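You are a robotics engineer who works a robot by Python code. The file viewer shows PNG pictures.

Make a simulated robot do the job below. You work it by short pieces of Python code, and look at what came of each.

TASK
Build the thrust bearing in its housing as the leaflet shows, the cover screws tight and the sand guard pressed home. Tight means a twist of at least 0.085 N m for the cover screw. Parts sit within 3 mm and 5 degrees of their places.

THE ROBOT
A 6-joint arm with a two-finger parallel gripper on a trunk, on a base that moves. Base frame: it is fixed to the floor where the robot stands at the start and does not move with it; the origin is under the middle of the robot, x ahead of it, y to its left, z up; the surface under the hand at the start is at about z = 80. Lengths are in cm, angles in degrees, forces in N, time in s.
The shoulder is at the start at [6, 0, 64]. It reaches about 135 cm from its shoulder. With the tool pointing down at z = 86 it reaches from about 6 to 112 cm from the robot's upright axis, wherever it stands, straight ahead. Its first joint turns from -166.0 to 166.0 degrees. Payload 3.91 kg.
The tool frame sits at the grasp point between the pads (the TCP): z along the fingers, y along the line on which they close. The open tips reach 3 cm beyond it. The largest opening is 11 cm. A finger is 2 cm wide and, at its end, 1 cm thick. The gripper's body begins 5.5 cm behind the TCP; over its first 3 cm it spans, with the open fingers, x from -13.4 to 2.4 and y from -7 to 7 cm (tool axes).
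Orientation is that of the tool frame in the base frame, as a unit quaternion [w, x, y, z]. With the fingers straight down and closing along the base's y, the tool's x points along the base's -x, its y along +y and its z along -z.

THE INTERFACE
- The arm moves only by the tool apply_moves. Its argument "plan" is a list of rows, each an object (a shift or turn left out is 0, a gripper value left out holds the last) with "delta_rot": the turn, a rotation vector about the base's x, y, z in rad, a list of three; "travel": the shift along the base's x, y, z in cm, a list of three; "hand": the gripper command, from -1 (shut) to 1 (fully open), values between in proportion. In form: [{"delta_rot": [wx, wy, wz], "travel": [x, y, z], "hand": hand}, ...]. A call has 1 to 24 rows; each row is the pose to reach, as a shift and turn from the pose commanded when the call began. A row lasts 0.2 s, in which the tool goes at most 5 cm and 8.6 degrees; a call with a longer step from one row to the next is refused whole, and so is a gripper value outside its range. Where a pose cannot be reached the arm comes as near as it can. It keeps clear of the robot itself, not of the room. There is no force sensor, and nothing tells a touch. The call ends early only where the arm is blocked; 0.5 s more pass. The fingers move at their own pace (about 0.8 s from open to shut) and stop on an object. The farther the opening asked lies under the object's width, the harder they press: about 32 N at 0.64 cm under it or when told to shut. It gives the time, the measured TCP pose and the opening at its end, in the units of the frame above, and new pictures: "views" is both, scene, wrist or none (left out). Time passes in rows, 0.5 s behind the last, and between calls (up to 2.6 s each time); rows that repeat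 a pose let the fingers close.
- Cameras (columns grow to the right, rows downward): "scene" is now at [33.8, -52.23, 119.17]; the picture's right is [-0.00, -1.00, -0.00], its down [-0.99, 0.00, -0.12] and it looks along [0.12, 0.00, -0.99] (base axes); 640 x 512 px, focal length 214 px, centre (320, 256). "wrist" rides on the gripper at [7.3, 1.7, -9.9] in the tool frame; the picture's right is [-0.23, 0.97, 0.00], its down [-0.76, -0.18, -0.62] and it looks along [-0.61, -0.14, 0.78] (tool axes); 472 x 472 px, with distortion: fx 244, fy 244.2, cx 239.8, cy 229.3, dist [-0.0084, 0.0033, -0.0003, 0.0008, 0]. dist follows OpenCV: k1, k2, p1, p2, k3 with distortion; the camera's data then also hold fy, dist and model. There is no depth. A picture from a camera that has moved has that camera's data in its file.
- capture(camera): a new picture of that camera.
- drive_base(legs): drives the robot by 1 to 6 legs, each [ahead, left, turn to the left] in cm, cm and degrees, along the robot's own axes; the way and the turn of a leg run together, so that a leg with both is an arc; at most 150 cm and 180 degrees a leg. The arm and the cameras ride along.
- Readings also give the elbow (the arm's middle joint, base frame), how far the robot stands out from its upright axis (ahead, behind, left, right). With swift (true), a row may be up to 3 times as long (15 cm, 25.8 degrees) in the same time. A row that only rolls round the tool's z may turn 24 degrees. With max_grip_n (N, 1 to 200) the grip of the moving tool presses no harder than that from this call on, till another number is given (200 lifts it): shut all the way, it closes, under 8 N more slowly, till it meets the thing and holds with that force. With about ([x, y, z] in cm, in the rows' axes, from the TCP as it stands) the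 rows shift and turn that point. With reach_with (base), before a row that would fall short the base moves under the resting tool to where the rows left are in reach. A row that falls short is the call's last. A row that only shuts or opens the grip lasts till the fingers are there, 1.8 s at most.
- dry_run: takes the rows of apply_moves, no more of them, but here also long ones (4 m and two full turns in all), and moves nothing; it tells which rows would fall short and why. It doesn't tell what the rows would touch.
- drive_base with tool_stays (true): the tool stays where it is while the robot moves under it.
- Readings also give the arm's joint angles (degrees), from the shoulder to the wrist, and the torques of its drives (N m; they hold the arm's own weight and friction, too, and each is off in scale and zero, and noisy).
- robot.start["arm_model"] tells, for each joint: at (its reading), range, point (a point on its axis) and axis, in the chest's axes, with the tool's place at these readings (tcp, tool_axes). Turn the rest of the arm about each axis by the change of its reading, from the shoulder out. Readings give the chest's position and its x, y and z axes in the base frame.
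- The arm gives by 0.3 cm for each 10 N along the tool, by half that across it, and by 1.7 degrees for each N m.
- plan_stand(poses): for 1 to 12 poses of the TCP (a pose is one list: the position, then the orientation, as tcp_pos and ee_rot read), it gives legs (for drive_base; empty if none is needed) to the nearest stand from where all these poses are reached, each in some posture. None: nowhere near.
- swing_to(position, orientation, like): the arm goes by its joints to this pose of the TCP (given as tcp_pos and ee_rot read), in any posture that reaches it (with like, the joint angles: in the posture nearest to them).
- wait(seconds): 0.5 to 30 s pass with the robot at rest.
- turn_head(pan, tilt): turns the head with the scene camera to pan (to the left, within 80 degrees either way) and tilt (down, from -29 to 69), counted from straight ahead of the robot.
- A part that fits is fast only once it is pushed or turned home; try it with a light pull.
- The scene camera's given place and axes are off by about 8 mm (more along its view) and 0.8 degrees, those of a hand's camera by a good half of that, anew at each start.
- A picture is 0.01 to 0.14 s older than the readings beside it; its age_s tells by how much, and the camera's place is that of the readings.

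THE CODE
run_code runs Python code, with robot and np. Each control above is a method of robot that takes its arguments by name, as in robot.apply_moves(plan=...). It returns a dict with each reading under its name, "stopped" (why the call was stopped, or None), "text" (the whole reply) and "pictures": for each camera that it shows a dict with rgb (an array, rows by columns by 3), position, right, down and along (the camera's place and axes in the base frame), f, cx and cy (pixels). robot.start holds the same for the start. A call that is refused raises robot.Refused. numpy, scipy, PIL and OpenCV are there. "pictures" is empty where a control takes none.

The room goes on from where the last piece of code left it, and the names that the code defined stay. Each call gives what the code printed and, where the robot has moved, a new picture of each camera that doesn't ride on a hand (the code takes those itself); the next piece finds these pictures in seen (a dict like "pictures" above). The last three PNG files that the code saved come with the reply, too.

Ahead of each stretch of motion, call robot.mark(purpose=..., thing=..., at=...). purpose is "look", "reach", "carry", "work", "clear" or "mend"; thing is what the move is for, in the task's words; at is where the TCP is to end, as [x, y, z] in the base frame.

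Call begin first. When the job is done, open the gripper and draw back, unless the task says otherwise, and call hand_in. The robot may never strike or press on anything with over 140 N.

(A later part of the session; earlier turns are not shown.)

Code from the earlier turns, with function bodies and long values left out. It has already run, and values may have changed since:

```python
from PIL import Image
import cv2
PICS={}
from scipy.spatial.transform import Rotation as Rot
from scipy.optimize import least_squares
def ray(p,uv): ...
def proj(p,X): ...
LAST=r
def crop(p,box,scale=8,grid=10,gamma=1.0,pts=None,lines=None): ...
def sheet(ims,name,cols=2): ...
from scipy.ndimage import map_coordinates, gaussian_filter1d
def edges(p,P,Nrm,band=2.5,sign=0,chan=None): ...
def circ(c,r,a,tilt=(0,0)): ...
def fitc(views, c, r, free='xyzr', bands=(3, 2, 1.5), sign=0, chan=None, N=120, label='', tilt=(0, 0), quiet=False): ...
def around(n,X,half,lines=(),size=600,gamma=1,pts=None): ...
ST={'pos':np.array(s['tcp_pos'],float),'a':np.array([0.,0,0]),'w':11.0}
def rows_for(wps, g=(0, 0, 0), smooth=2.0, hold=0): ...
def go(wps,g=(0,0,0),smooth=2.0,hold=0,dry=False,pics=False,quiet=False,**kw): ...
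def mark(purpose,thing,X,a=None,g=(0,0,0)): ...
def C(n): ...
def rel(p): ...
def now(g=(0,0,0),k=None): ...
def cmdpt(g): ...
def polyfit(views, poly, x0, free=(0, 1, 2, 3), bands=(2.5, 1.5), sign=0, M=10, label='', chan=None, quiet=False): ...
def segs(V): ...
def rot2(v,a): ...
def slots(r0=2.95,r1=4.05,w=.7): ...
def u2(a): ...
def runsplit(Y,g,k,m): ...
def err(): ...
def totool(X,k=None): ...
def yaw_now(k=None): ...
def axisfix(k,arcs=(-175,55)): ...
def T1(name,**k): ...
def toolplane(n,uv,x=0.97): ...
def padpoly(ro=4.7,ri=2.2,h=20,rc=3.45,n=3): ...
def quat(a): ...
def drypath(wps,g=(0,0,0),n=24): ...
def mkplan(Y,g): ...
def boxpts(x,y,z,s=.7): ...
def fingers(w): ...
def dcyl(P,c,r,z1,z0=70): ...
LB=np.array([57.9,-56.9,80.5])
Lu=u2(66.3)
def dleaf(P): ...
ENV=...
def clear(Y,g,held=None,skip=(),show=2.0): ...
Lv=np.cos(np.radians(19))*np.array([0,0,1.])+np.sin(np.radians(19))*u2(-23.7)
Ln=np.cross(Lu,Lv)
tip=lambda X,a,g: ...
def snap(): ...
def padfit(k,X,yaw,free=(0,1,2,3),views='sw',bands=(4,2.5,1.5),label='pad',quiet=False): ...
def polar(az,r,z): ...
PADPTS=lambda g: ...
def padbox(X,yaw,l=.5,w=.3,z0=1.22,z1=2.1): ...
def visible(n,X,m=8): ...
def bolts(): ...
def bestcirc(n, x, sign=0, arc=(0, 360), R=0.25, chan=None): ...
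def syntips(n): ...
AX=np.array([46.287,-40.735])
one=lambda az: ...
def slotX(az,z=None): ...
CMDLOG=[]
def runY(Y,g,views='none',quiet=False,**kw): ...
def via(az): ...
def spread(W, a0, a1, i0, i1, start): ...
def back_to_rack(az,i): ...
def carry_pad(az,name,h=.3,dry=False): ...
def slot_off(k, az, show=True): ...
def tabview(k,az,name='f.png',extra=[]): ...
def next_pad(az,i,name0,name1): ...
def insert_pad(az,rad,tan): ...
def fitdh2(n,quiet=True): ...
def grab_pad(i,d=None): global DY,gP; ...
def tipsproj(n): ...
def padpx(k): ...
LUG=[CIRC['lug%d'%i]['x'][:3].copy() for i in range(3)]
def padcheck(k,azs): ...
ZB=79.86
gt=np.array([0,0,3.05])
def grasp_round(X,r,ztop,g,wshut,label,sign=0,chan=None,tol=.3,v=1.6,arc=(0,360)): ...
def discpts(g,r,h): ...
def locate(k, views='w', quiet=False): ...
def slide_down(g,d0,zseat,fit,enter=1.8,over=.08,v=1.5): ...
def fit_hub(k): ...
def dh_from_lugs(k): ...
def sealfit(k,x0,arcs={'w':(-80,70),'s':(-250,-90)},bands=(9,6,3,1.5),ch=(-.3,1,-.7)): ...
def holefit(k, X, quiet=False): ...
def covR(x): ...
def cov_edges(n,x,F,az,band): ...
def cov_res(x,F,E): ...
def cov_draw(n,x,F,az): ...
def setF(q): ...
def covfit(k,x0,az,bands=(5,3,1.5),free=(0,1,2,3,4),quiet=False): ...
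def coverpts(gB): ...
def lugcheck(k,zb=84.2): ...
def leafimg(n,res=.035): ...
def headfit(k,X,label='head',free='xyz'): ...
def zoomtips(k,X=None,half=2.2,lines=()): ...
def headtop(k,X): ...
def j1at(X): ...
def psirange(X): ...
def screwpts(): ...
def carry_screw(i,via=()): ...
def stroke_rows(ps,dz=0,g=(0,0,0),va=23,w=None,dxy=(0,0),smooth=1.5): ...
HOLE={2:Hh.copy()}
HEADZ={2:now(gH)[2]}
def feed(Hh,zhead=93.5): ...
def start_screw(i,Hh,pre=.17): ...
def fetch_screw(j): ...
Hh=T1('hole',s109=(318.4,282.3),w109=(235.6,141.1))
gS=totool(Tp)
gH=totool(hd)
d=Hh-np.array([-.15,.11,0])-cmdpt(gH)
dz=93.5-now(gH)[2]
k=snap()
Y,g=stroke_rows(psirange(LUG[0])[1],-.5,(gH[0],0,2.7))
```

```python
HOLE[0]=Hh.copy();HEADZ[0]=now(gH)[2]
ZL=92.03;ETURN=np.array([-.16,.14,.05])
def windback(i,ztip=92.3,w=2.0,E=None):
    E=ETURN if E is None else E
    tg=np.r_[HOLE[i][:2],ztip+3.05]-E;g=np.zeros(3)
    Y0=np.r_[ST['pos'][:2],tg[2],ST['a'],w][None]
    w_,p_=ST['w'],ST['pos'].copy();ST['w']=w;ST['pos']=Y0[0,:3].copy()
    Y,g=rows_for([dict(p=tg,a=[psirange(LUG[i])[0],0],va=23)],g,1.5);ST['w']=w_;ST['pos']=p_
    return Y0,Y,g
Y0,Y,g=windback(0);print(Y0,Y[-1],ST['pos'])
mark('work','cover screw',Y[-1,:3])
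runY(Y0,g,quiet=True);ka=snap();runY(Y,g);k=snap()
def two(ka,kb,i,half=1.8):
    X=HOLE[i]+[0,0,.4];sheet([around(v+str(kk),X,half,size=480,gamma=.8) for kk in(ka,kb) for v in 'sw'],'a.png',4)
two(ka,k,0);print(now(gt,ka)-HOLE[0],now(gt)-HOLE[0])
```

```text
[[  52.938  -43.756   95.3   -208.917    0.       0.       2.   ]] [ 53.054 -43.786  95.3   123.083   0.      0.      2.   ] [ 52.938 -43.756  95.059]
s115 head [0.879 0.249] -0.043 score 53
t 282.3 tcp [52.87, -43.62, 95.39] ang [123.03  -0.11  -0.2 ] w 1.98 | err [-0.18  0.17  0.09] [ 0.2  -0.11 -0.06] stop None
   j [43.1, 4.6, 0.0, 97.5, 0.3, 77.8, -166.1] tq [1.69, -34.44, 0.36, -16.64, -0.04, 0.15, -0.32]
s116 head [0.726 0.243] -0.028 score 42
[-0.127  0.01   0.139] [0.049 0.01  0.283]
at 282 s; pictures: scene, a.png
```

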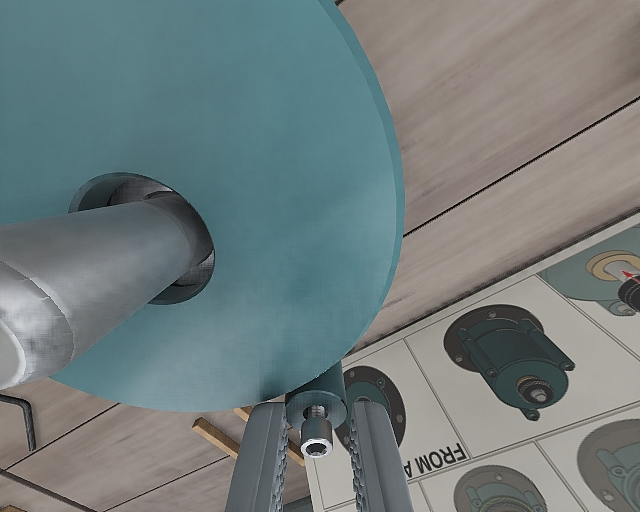

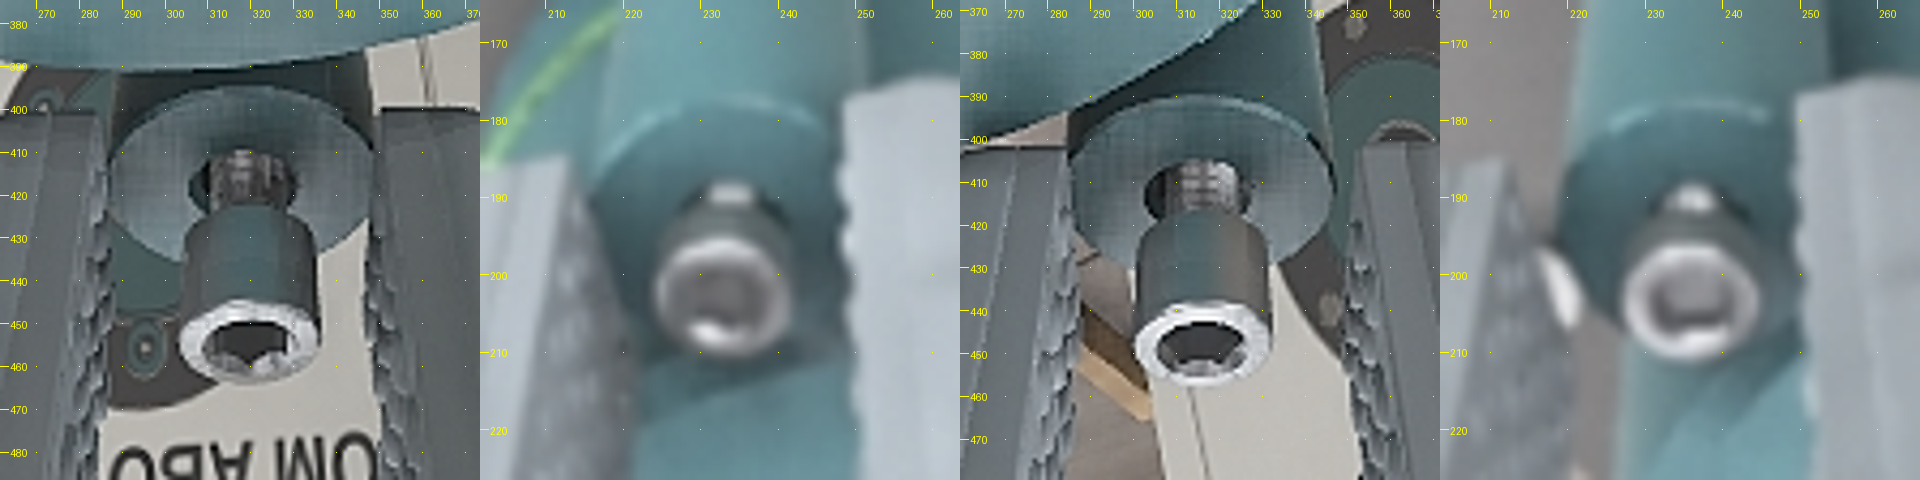

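```python
def gap(k,i,z0=None,quiet=False):
    ps=yaw_now(k)[0];z0=HEADZ[i] if z0 is None else z0
    b=fitc([('s%d'%k,ps-70,ps+70),('w%d'%k,ps+120,ps+230)],HOLE[i],1.08,free='xyz',bands=(3,2,1.2),quiet=True)
    best=None
    for dz in (0,-.12,.12):
        a=fitc(['s%d'%k,'w%d'%k],np.r_[b[:2],z0+dz],.48,free='xyz',sign=-1,bands=(3,2,1.2),quiet=True)
        sc=0
        for n in('s%d'%k,'w%d'%k):
            P,Nn=circ(a[:3],.48,np.linspace(0,6.28,40));uv,nn,ok,bb=edges(C(n),P,Nn,1.2,-1);sc+=np.sum(ok*bb*(abs(((proj(C(n),P)-uv)*nn).sum(1))<.7))
        if best is None or sc>best[0]: best=(sc,a)
    a=best[1]
    if not quiet: print(k,'head top %.3f lug top %.3f  diff %.3f'%(a[2],b[2],a[2]-b[2]),'head in tool',totool(a[:3],k).round(2),'tips over lug %.2f'%(now(gt,k)[2]-b[2]))
    return a,b
for kk,i in((98,2),(106,1),(115,0),(116,0)): a,b=gap(kk,i)
def turn(i,dz=-.09,ps=None):
    g=np.zeros(3)
    runY(np.r_[ST['pos'],ST['a'],0.][None],g,quiet=True);w0=LAST['width'];kc=snap()
    Y,g=stroke_rows(psirange(LUG[i])[1] if ps is None else ps,dz,g);r=runY(Y,g);kd=snap()
    print('width',w0,'->',r['width'],'sank %.3f'%(now(k=kd)[2]-now(k=kc)[2]));return kc,kd
kc,kd=turn(0)
Y0,Y,g=windback(0);runY(Y0,g,quiet=True);ka=snap();a,b=gap(ka,0,HEADZ[0]-.1);HEADZ[0]=a[2];two(kd,ka,0)
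```

```text
98 head top 93.065 lug top 92.047  diff 1.017 head in tool [0.05 0.09 2.14] tips over lug 0.11
106 head top 93.010 lug top 91.965  diff 1.045 head in tool [-0.03  0.21  2.15] tips over lug 0.14
115 head top 93.049 lug top 92.140  diff 0.909 head in tool [ 0.06 -0.08  2.18] tips over lug 0.04
116 head top 93.098 lug top 92.149  diff 0.949 head in tool [-0.08  0.05  2.27] tips over lug 0.17
s117 head [0.765 0.321] -0.043 score 48
t 286.7 tcp [52.88, -43.65, 95.2] ang [151.04  -0.3    0.2 ] w 0.9 | err [-0.17  0.14 -0.01] [-0.03  0.36 -0.04] stop None
   j [42.9, 4.6, 0.0, 97.6, -0.1, 77.9, 166.1] tq [0.8, -33.35, 0.66, -15.09, 0.39, 0.24, -0.27]
s118 head [0.88  0.234] -0.038 score 50
width 0.9 -> 0.9 sank -0.116
s119 head [0.903 0.244] -0.036 score 53
119 head top 92.952 lug top 92.083  diff 0.869 head in tool [-0.08 -0.01  2.29] tips over lug 0.11
at 287 s; pictures: scene, a.png
```

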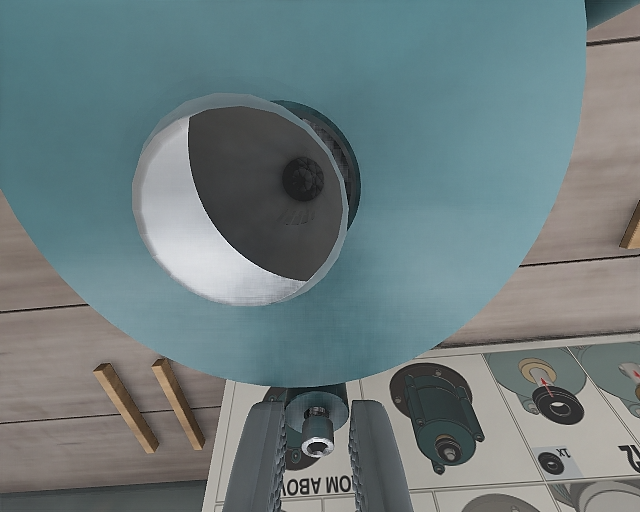

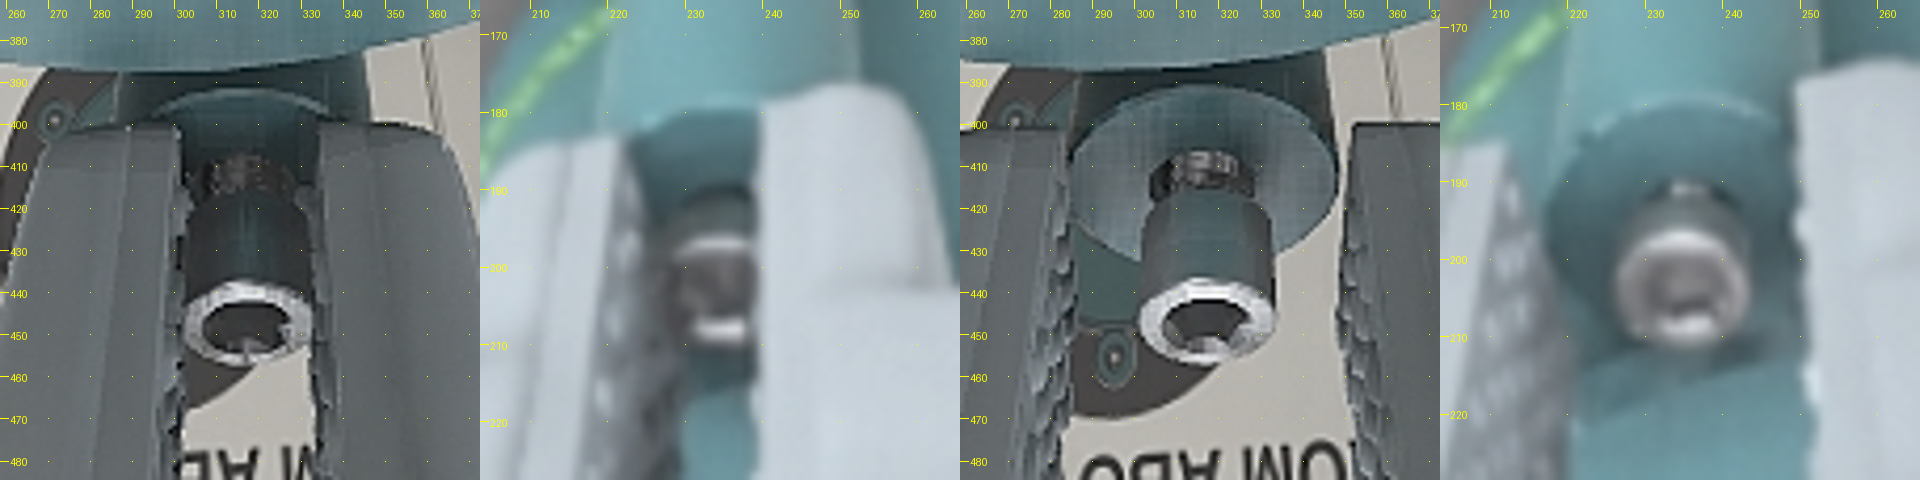

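```python
def Dpx(k):
    # rows between the lug's near rim and the head's near top rim in the scene picture, along the middle column
    im=PICS['s%d'%k]['rgb'].astype(float).mean(2);u=int(round(proj(C('s%d'%k),now([0,0,2.7],k))[0][0]))
    pr=im[375:470,u-3:u+4].mean(1);gr=gaussian_filter1d(pr,.8,order=1)
    def peak(a,b):
        j=a+np.argmax(gr[a:b]);y0,y1,y2=gr[j-1:j+2];return 375+j+.5*(y0-y2)/(y0-2*y1+y2)
    return peak(8,24),peak(42,75)
def cycle(i,Y,ps=None,ztip=92.3):
    g=np.zeros(3);runY(Y,g,quiet=True);kb=snap();kc,kd=turn(i,ps=ps)
    Y0,Y,g=windback(i,ztip);runY(Y0,g,quiet=True);ka=snap();a,b=gap(ka,i,HEADZ[i]-.09);HEADZ[i]=a[2];print('   D',np.round(Dpx(ka),1),'%.1f'%np.diff(Dpx(ka))[0])
    return Y,(kb,kc,kd,ka)
def heads(ks,name='a.png',size=380,cols=5):
    sheet([crop(PICS['s%d'%kk],(284,385,354,470),size/70,0,gamma=.8) for kk in ks],name,cols)
print([np.round(Dpx(kk),1) for kk in(98,106,115,116,119)])
import io,contextlib
_snap=snap
def snap():
    with contextlib.redirect_stdout(io.StringIO()): return _snap()
KS=[115,119]
for _ in range(3):
    Y,ks=cycle(0,Y);KS.append(ks[-1])
heads(KS)
```

```text
[array([394.8, 447.1]), array([393.3, 446.2]), array([394.7, 444.7]), array([389.8, 438.9]), array([390.8, 436.8])]
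t 295.5 tcp [52.68, -43.56, 95.21] ang [150.82  -0.06  -0.22] w 0.85 | err [-0.37  0.23  0.  ] [ 0.22 -0.06 -0.27] stop None
   j [43.1, 4.6, 0.0, 97.6, 0.2, 77.9, 166.0] tq [2.12, -34.8, -0.21, -17.4, -0.23, -0.17, -0.18]
width 0.86 -> 0.85 sank -0.112
123 head top 92.928 lug top 92.156  diff 0.772 head in tool [-0.11 -0.06  2.41] tips over lug 0.13
   D [389.3 431.6] 42.4
t 304.3 tcp [52.89, -43.53, 95.3] ang [150.82  -0.03  -0.11] w 0.9 | err [-0.16  0.26  0.09] [ 0.11 -0.03 -0.27] stop None
   j [43.0, 4.5, 0.0, 97.6, 0.1, 77.8, 166.1] tq [1.2, -32.96, -0.15, -14.84, 0.18, 0.25, -0.16]
width 0.91 -> 0.9 sank -0.073
127 head top 92.781 lug top 92.099  diff 0.683 head in tool [-0.07 -0.03  2.48] tips over lug 0.11
   D [390.7 429.7] 39.0
t 313.1 tcp [52.82, -43.56, 95.19] ang [151.04  -0.28  -0.16] w 0.83 | err [-0.23  0.23 -0.02] [ 0.28  0.16 -0.04] stop None
   j [43.1, 4.6, 0.0, 97.6, 0.2, 77.9, 165.8] tq [2.8, -32.16, -0.68, -15.47, -0.23, -0.27, -0.32]
width 0.84 -> 0.83 sank -0.090
131 head top 92.720 lug top 92.130  diff 0.589 head in tool [-0.08 -0.07  2.57] tips over lug 0.11
   D [390.8 426.2] 35.4
at 314 s; pictures: scene, a.png
```

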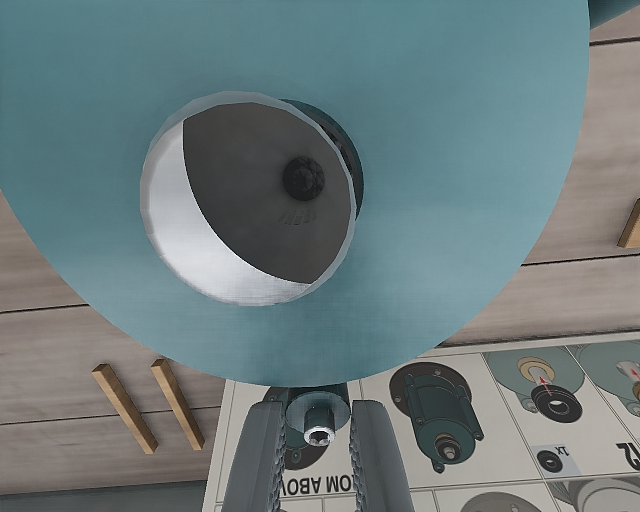

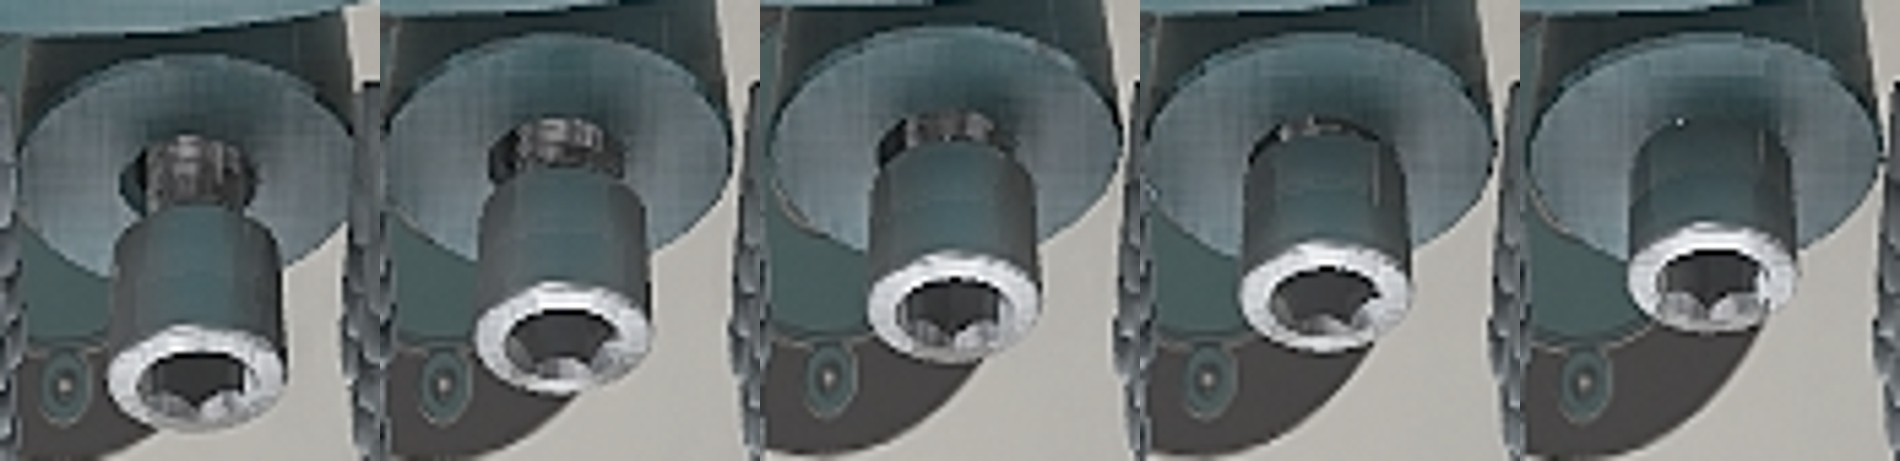

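```python
g=np.zeros(3);runY(Y,g,quiet=True);kb=snap();kc,kd=turn(0,dz=-.06)
print(LAST['joint torques'],yaw_now(kd)-ST['a'])
sheet([crop(PICS['s%d'%kk],(284,385,354,470),7,0,gamma=.7) for kk in (kb,kc,kd)],'a.png',3)
```

```text
t 321.9 tcp [52.87, -43.59, 95.38] ang [151.15   0.03   0.11] w 0.86 | err [-0.18  0.2   0.14] [-0.11  0.03  0.07] stop None
   j [42.9, 4.5, 0.0, 97.7, -0.1, 77.6, 166.0] tq [1.31, -35.52, -0.04, -16.45, 0.33, -0.04, -0.16]
width 0.89 -> 0.86 sank -0.006
[1.31, -35.52, -0.04, -16.45, 0.33, -0.04, -0.16] [359.966   0.079   0.116]
at 322 s; pictures: scene, a.png
```

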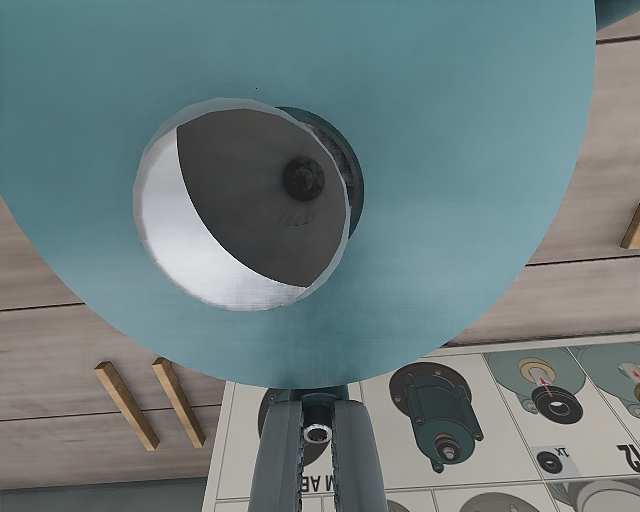

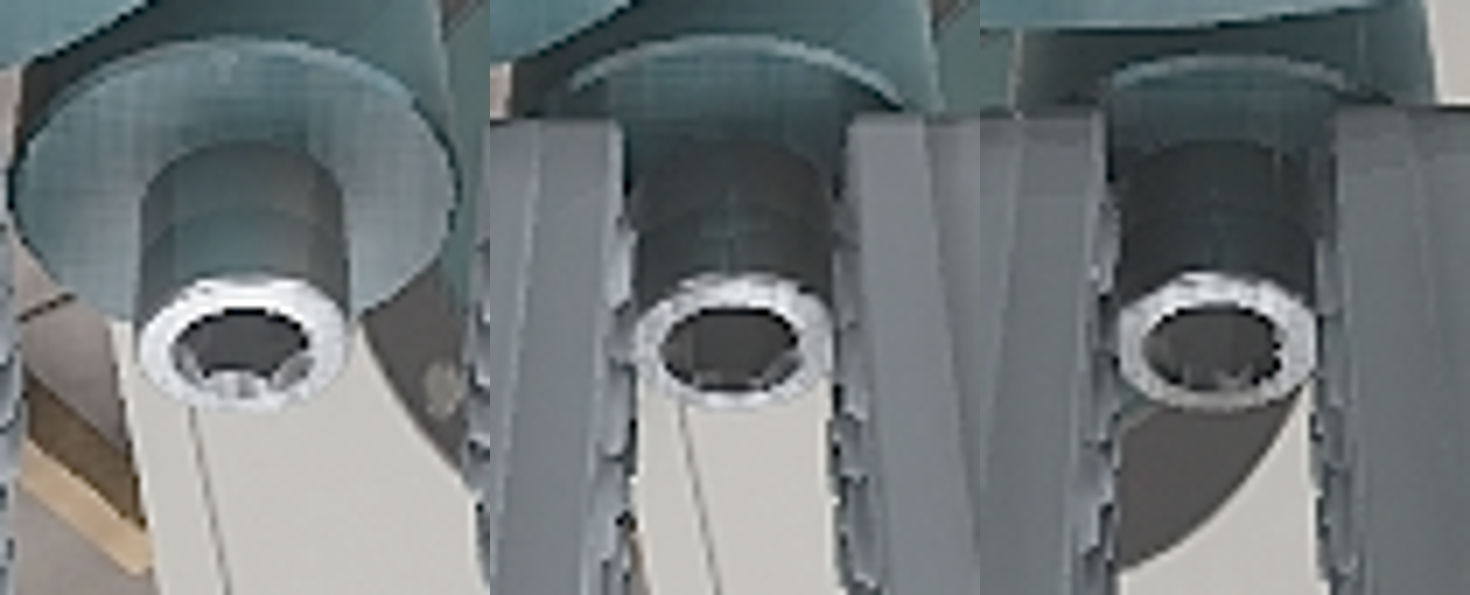

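```python
Y0,Y,g=windback(0,92.28);runY(Y0,g,quiet=True);ka=snap();a,b=gap(ka,0,HEADZ[0]-.07);HEADZ[0]=a[2];print('   D',np.round(Dpx(ka),1),'%.1f'%np.diff(Dpx(ka))[0])
sheet([crop(PICS['s%d'%kk],(284,385,354,470),8,0,gamma=.7) for kk in (KS[-1],kb,ka)],'a.png',3);KS.append(ka)
```

```text
135 head top 92.693 lug top 92.136  diff 0.557 head in tool [-0.07 -0.02  2.66] tips over lug 0.17
   D [391.2 422.4] 31.2
at 323 s; pictures: scene, a.png
```

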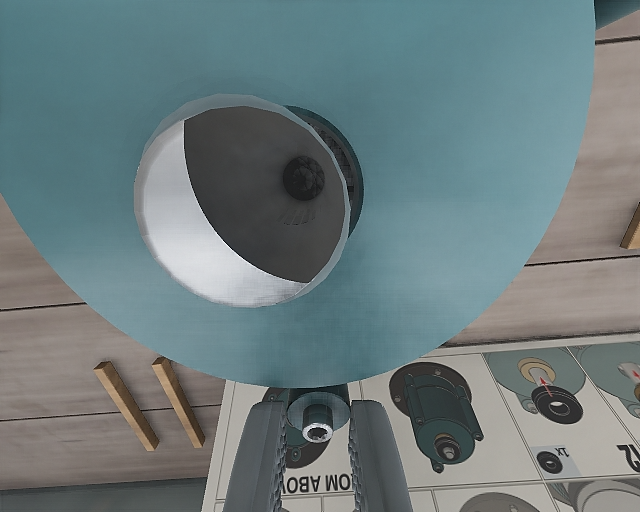

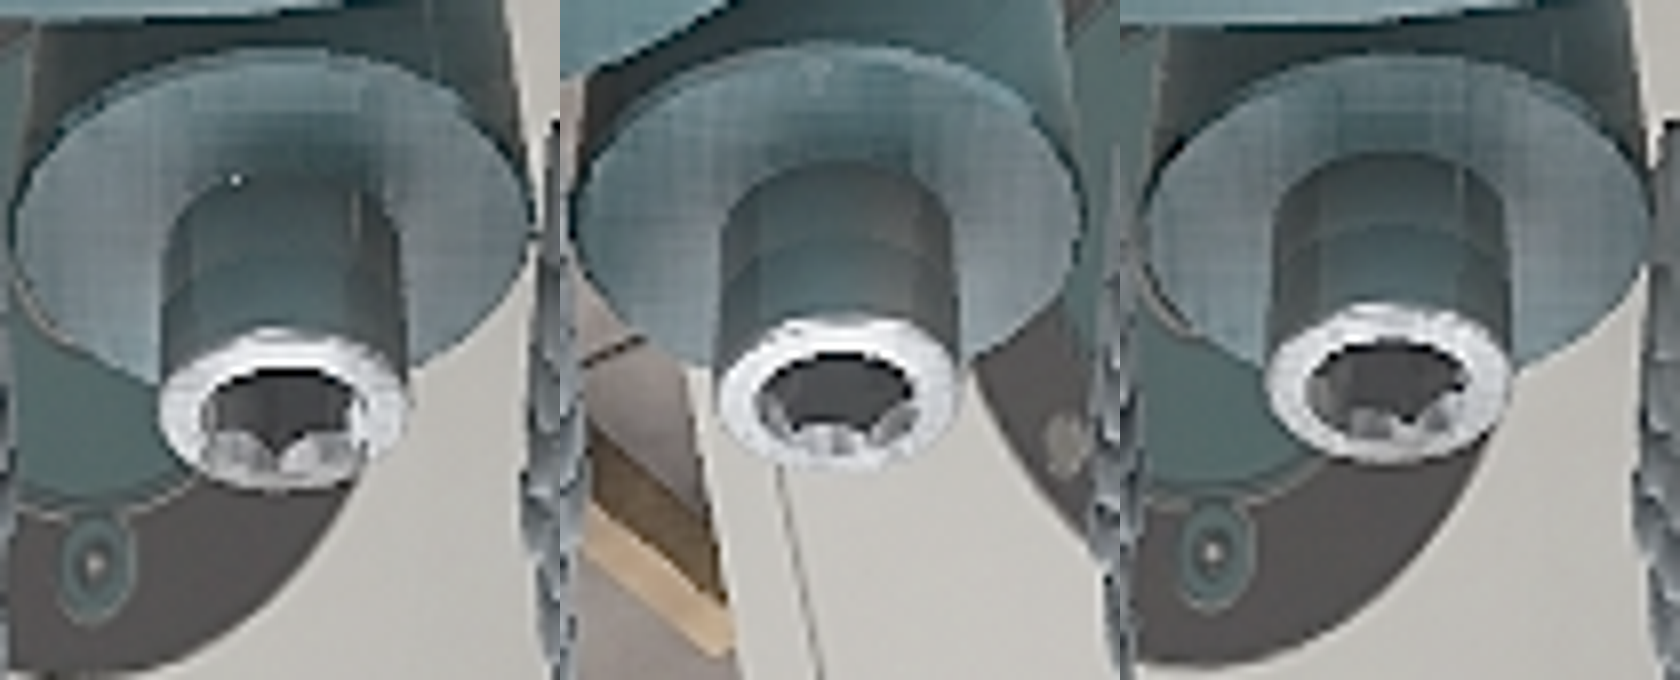

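```python
def short(i,deg,ztip=92.26,va=14):
    g=np.zeros(3);pe=psirange(LUG[i])[1];tg=np.r_[HOLE[i][:2],ztip+3.05]-ETURN
    Y,g=rows_for([dict(p=tg,a=[pe+deg,0],va=23)],g,1.5);runY(Y,g,quiet=True);kb=snap()
    runY(np.r_[ST['pos'],ST['a'],0.][None],g,quiet=True);w0=LAST['width'];t0=LAST['joint torques'][6];kc=snap()
    Y,g=stroke_rows(pe,-.02,g,va=va);r=runY(Y,g);kd=snap();print('width',w0,r['width'],'wrist torque',t0,'->',r['joint torques'][6],'yaw lag',(yaw_now(kd)[0]-pe+180)%360-180)
    runY(np.r_[ST['pos']+[0,0,.05],ST['a'],2.0][None],g,quiet=True);ka=snap();print('open: torque',LAST['joint torques'][6],'yaw lag',(yaw_now(ka)[0]-pe+180)%360-180,'D %.1f'%np.diff(Dpx(ka))[0])
    return kb,kc,kd,ka
kprev=ka;kb,kc,kd,ka=short(0,150)
sheet([crop(PICS['s%d'%kk],(284,385,354,460),6.8,0,gamma=.7) for kk in (kprev,kb,kd,ka)]+[crop(PICS['w%d'%kk],(219,185,249,217),15.8,0,gamma=.8) for kk in (kprev,kb,kd,ka)],'a.png',4)
```

```text
t 328.6 tcp [53.02, -43.63, 95.32] ang [151.18  -0.08   0.14] w 0.82 | err [-0.03  0.16  0.08] [-0.08  0.14  0.09] stop None
   j [42.9, 4.6, 0.0, 97.6, -0.1, 77.8, 165.9] tq [1.73, -36.8, -0.22, -15.89, 0.45, 0.98, -0.29]
width 0.88 0.82 wrist torque -0.32 -> -0.29 yaw lag 0.14074412911281797
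open: torque -0.35 yaw lag -0.03125382917301067 D 32.1
at 329 s; pictures: scene, a.png
```

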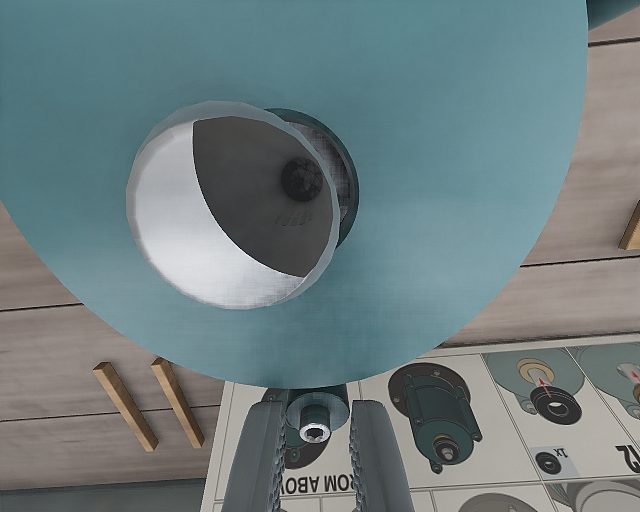

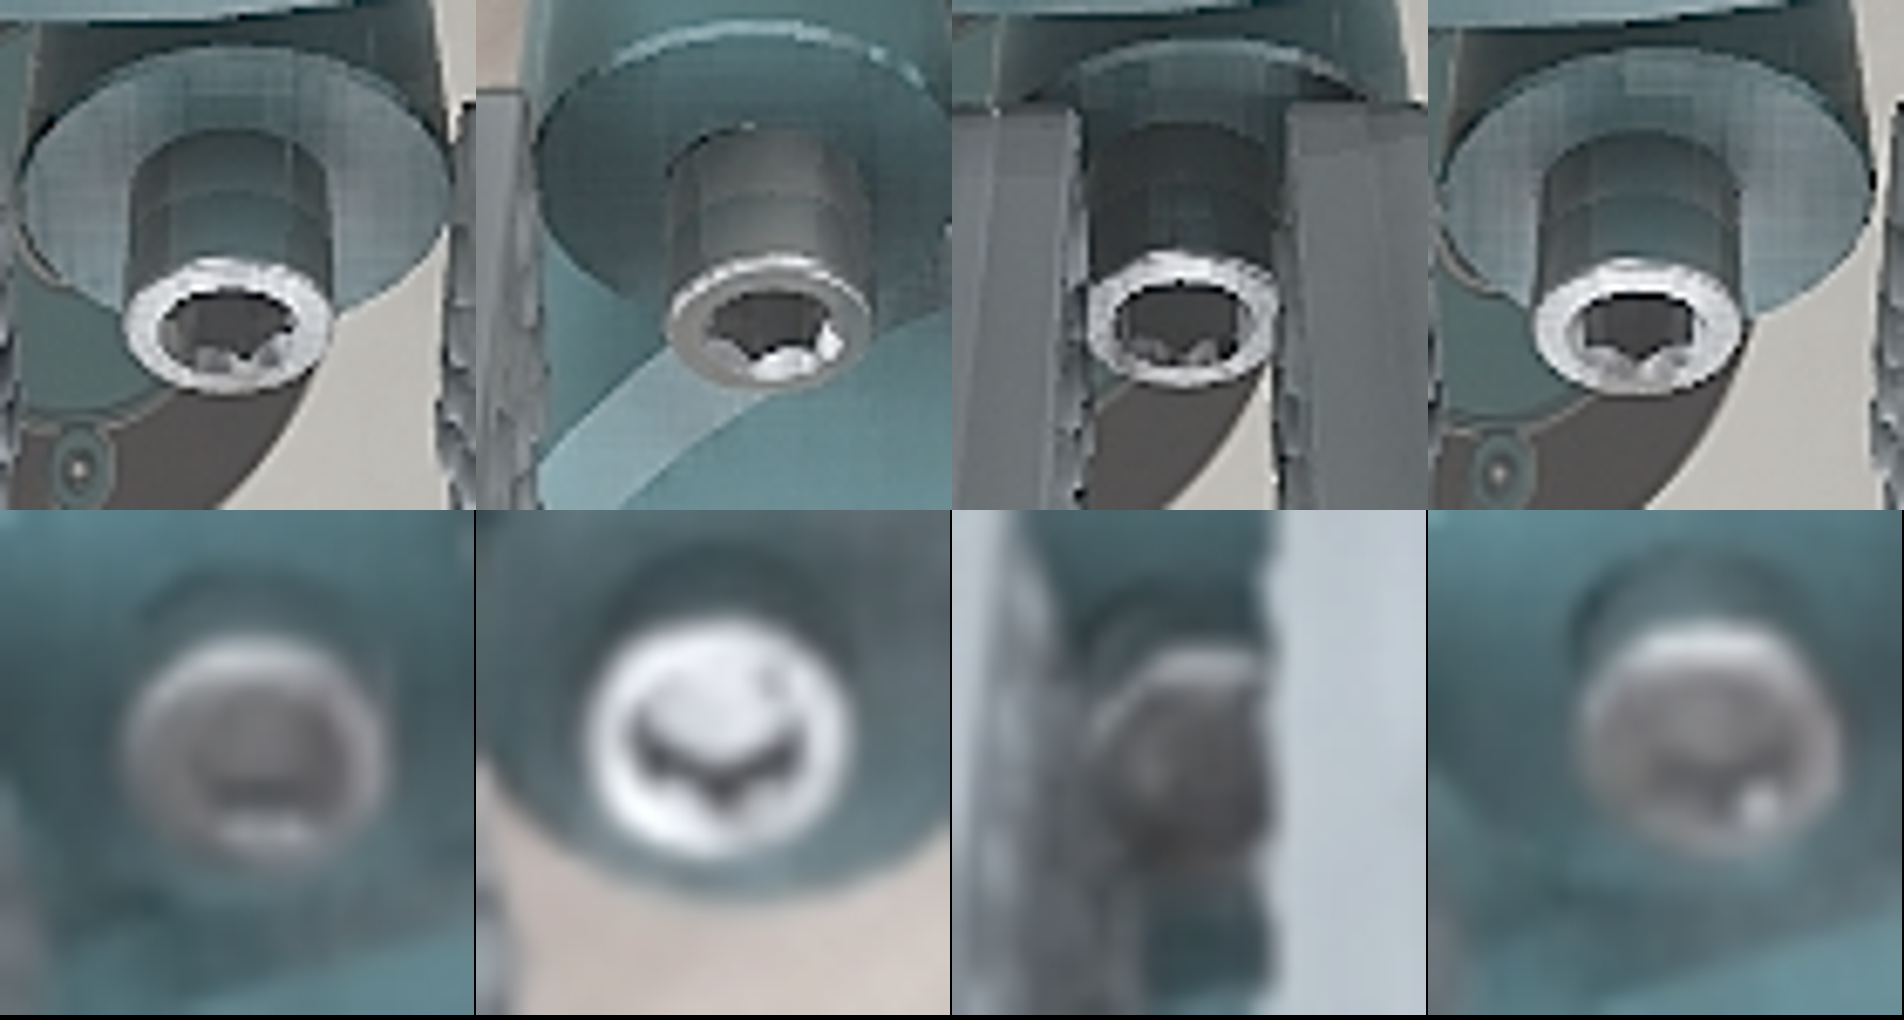

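```python
r=robot.capture(camera='wrist');print([kk for kk in r.keys()]);print(r['text'][:1500])
for _ in range(5):
    r=robot.capture(camera='wrist');print(r.get('time_s'),r.get('joint torques'),r.get('joint angles'),r.get('ee_rot'))
print([(c[1],c[2][6],c[3][6]) for c in CMDLOG if c[0]=='stop'][-60:])
```

```text
['stopped', 'text', 'taken', 'pictures']
taken
None None None None
None None None None
None None None None
None None None None
None None None None
[(80, 156.3, -0.14), (81, 78.1, -0.19), (82, 77.8, -0.26), (83, 78.1, -0.46), (84, 77.8, -0.35), (85, 92.8, -0.27), (86, 92.8, -0.4), (87, 92.7, -0.3), (88, 92.9, -0.28), (89, 7.5, -0.23), (90, 8.1, -0.26), (91, 8.0, -0.36), (92, -165.7, -0.22), (93, -166.1, -0.37), (94, -166.0, -0.29), (95, -166.0, -0.44), (96, -166.1, -0.24), (97, 165.9, -0.28), (98, 166.0, -0.35), (99, 11.8, -0.21), (100, 11.8, -0.37), (101, -166.1, -0.24), (102, -165.9, -0.25), (103, -166.1, -0.18), (104, -165.9, -0.25), (105, 166.1, -0.22), (106, 166.3, -0.38), (107, 15.4, -0.41), (108, 15.4, -0.23), (109, -166.0, -0.21), (110, -165.9, -0.26), (111, -165.8, -0.17), (112, -165.8, -0.28), (113, -165.8, -0.3), (114, 165.7, -0.28), (115, 165.7, -0.23), (116, -166.1, -0.32), (117, -166.1, -0.2), (118, 166.1, -0.27), (119, 166.1, -0.29), (120, -166.2, -0.18), (121, -166.2, -0.35), (122, 166.0, -0.18), (123, 166.1, -0.28), (124, -166.0, -0.29), (125, -166.1, -0.22), (126, 166.1, -0.16), (127, 166.2, -0.33), (128, -166.1, -0.16), (129, -166.1, -0.3), (130, 165.8, -0.32), (131, 165.9, -0.27), (132, -166.2, -0.28), (133, -166.1, -0.31), (134, 166.0, -0.16), (135, 166.0, -0.28), (136, 16.3, -0.15), (137, 16.2, -0.32), (138, 165.9, -0.29), (139, 166.1, -0.35)]
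at 329 s; pictures: none, as the robot has not moved
```

```python
def depthmap_pts(p,uv):
    # nearest hit among bench, leaflet plane, cover top
    d=ray(p,uv);o=np.array(p['position']);t1=(ZB-o[2])/d[:,2];t1[t1<0]=1e3
    t2=((LB-o)@Ln)/(d@Ln);t2[t2<0]=1e3;q=o+d*t2[:,None];t2[((q-LB)@Lv<0)|((q-LB)@Lu<1)]=1e3
    t3=(92.03-o[2])/d[:,2];q=o+d*t3[:,None];t3[np.hypot(*(q[:,:2]-AX).T)>5.9]=1e3
    return o+d*np.minimum(np.minimum(t1,t2),t3)[:,None]
def relpose(ka,kb,v='w',show=False):
    pa,pb=C(v+str(ka)),C(v+str(kb));A=cv2.cvtColor(pa['rgb'],cv2.COLOR_RGB2GRAY);B=cv2.cvtColor(pb['rgb'],cv2.COLOR_RGB2GRAY)
    h,w=A.shape;U,V=np.meshgrid(np.arange(w),np.arange(h));m=np.ones((h,w),np.uint8)
    if v=='w': m[V>300-U*.1-8]=0;m[(V>165)&(U>165)&(U<300)]=0
    else: m[(V>385)&(U>210)&(U<430)]=0
    pts=cv2.goodFeaturesToTrack(A,400,.003,5,mask=m,blockSize=7).reshape(-1,2);P=depthmap_pts(pa,pts)
    # leave out the cover's wall, the lugs and the shaft
    d=ray(pa,pts);o=np.array(pa['position']);bad=np.zeros(len(pts),bool)
    for z in np.linspace(80,91.8,12): q=o+d*((z-o[2])/d[:,2])[:,None];bad|=np.hypot(*(q[:,:2]-AX).T)<(11.5 if z<80.5 else 8.6)
    pts,P=pts[~bad],P[~bad]
    nA=(A/ max(A.mean(),1)*110).clip(0,255).astype(np.uint8);nB=(B/max(B.mean(),1)*110).clip(0,255).astype(np.uint8)
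    q,st,e=cv2.calcOpticalFlowPyrLK(nA,nB,pts.astype(np.float32),None,winSize=(21,21),maxLevel=2);ok=st.ravel()==1;P,q=P[ok],q[ok]
    T=pa['T'] if 'T' in pa else np.array(pa['position'])
    def res(y): return (proj(pa,(P-T-y[:3])@Rot.from_rotvec(y[3:]).as_matrix()+T)-q).ravel()
    so=least_squares(res,np.zeros(6),loss='cauchy',f_scale=.3);J=so.jac;cov=np.linalg.inv(J.T@J)*.15**2
    print(ka,kb,'shift',so.x[:3].round(2),'rot deg',np.degrees(so.x[3:]).round(2),'sd yaw %.3f'%np.degrees(cov[5,5]**.5),'n',len(P),'med %.2f'%np.median(abs(so.fun)))
for ka_,kb_ in((118,119),(122,123),(126,127),(130,131),(134,135),(138,139),(82,83)): 
    try: relpose(ka_,kb_)
    except Exception as ex: print(ka_,ex)
```

```text
118 119 shift [ 0.03 -0.01  0.  ] rot deg [ 0.05  0.06 -0.07] sd yaw 0.003 n 252 med 0.09
122 123 shift [-0.   -0.06  0.01] rot deg [ 0.05  0.05 -0.04] sd yaw 0.004 n 252 med 0.10
126 127 shift [ 0.03 -0.01 -0.  ] rot deg [ 0.05  0.12 -0.08] sd yaw 0.004 n 236 med 0.10
130 131 shift [ 0.01 -0.06 -0.  ] rot deg [ 0.07  0.12 -0.08] sd yaw 0.004 n 230 med 0.12
134 135 shift [ 0.01 -0.01  0.01] rot deg [0.02 0.02 0.02] sd yaw 0.003 n 240 med 0.06
138 139 shift [-0.02  0.12 -0.  ] rot deg [ 0.04  0.06 -0.2 ] sd yaw 0.005 n 239 med 0.18
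82 83 shift [ 0.07 -0.06 -0.04] rot deg [-0.06  0.53 -0.32] sd yaw 0.009 n 398 med 0.96
at 329 s; pictures: none, as the robot has not moved
```

```python
HEADZ[0]=92.63
def hop(i0,i,ztip=92.33):
    g=np.zeros(3);a0=np.degrees(np.arctan2(*(HOLE[i0][:2]-AX)[::-1]));a1=np.degrees(np.arctan2(*(HOLE[i][:2]-AX)[::-1]));a1=a0+(a1-a0+180)%360-180
    p0=ST['a'][0];p1=psirange(LUG[i])[0];tg=np.r_[HOLE[i][:2],ztip+3.05]-ETURN;P=lambda f:[p0+(p1-p0)*f,0];zt=97.3
    W=[dict(p=np.r_[ST['pos'][:2],zt-.4],a=P(.1),va=21,v=1.2),dict(p=polar(a0+(a1-a0)*.33,6.6,zt),a=P(.36),va=21),dict(p=polar(a0+(a1-a0)*.67,6.6,zt),a=P(.62),va=21),dict(p=np.r_[tg[:2],zt-.2],a=P(.85),va=21),dict(p=tg,a=P(1),va=21,v=.7)]
    Y,g=rows_for(W,g,1.5);clear(Y,g,show=3);return Y,g,tg
ENV['cover']=lambda P:np.min([dcyl(P,AX,6.15,92.05)]+[dcyl(P,l[:2],1.1,92.05) for l in LUG],0)
Y,g,tg=hop(0,1);print(np.abs(np.diff(Y[:,3])).max())
mark('reach','cover screw',tg,[psirange(LUG[1])[0],0]);runY(Y,g,swift=True);k=snap();a,b=gap(k,1);print(np.diff(Dpx(k)));two(k,k,1)
```

```text
18 rows; near: {('fing', 'cover'): (0.28, 17), ('fing', 'set screws'): (0.38, 16)}
19.82473389262708
t 333.4 tcp [40.47, -44.97, 95.34] ang [113.57  -0.13  -0.19] w 2.03 | err [-0.18  0.15  0.01] [ 0.19 -0.13  0.13] stop None
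   j [52.6, -2.4, 0.0, 105.3, 0.2, 77.1, -166.3] tq [1.88, -25.37, -0.23, -17.58, 0.07, 0.19, -0.26]
140 head top 93.000 lug top 92.001  diff 0.999 head in tool [ 0.02 -0.02  2.36] tips over lug 0.31
[42.382]
at 333 s; pictures: scene, a.png
```

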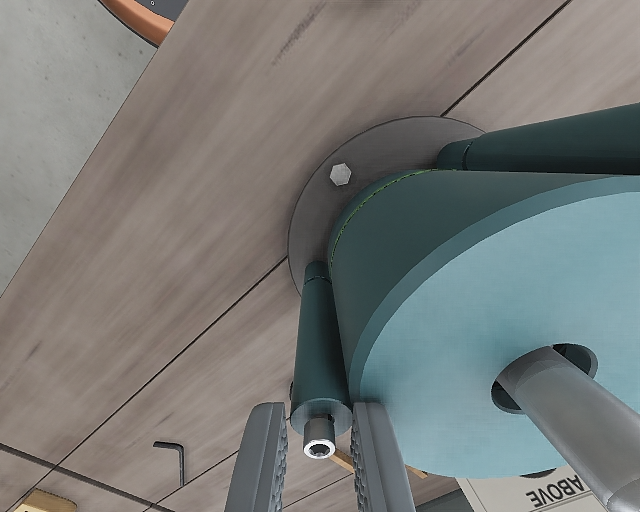

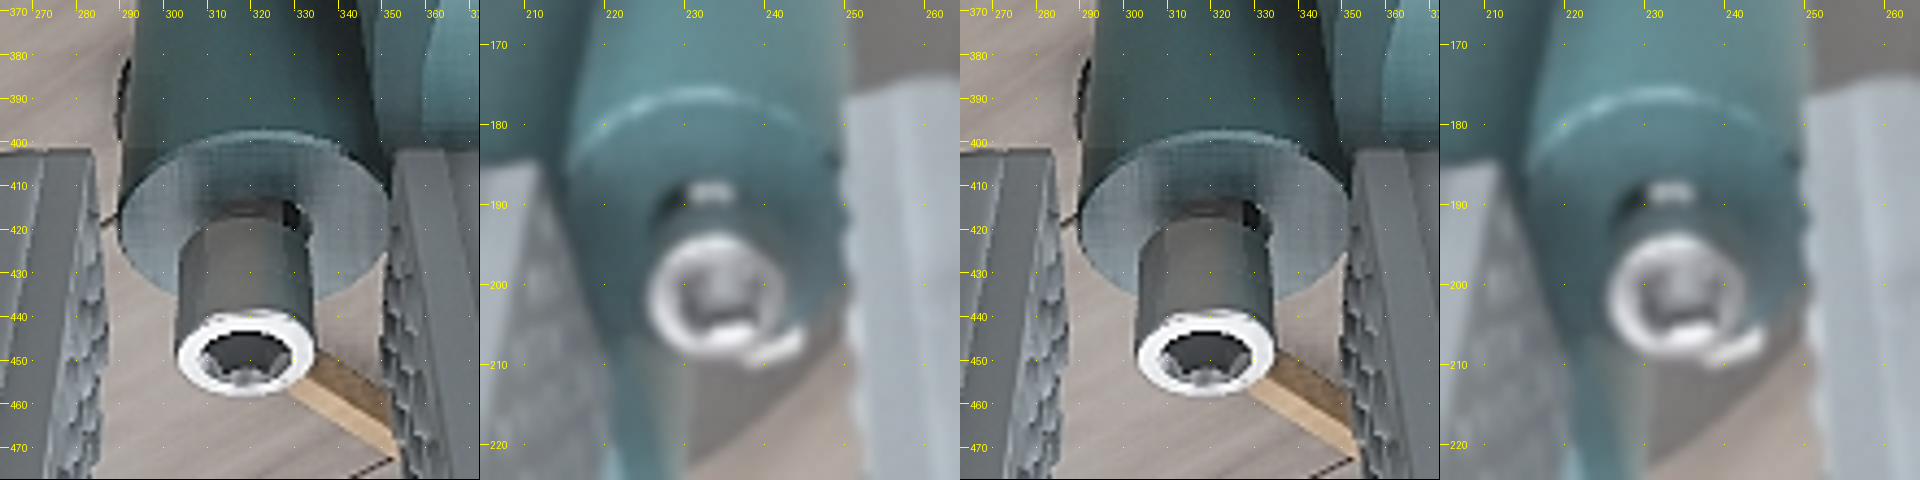

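```python
a=T1('head',s140=(318.7,448.3),w140=(233.9,201.6));b=T1('lug',s140=(320.6,417.3),w140=(232.4,191.5));print(a-b,HOLE[1],LUG[1])
sheet([Image.fromarray(PICS['w140']['rgb']).resize((900,900),Image.LANCZOS),Image.fromarray(PICS['w103']['rgb']).resize((900,900),Image.LANCZOS)],'a.png')
sheet([crop(PICS['s140'],(280,160,460,340),5,10,gamma=.55),crop(PICS['s103'],(280,160,460,340),5,10,gamma=.55)],'c.png')
```

```text
head [ 40.52 -44.99  92.99] [[0.9, 0.1], [0.5, -0.1]]
lug [ 40.65 -45.07  92.06] [[0.7, 0.1], [0.4, -0.1]]
[-0.128  0.084  0.937] [ 40.491 -44.976  91.942] [ 40.518 -45.011  83.909]
at 333 s; pictures: a.png, c.png
```

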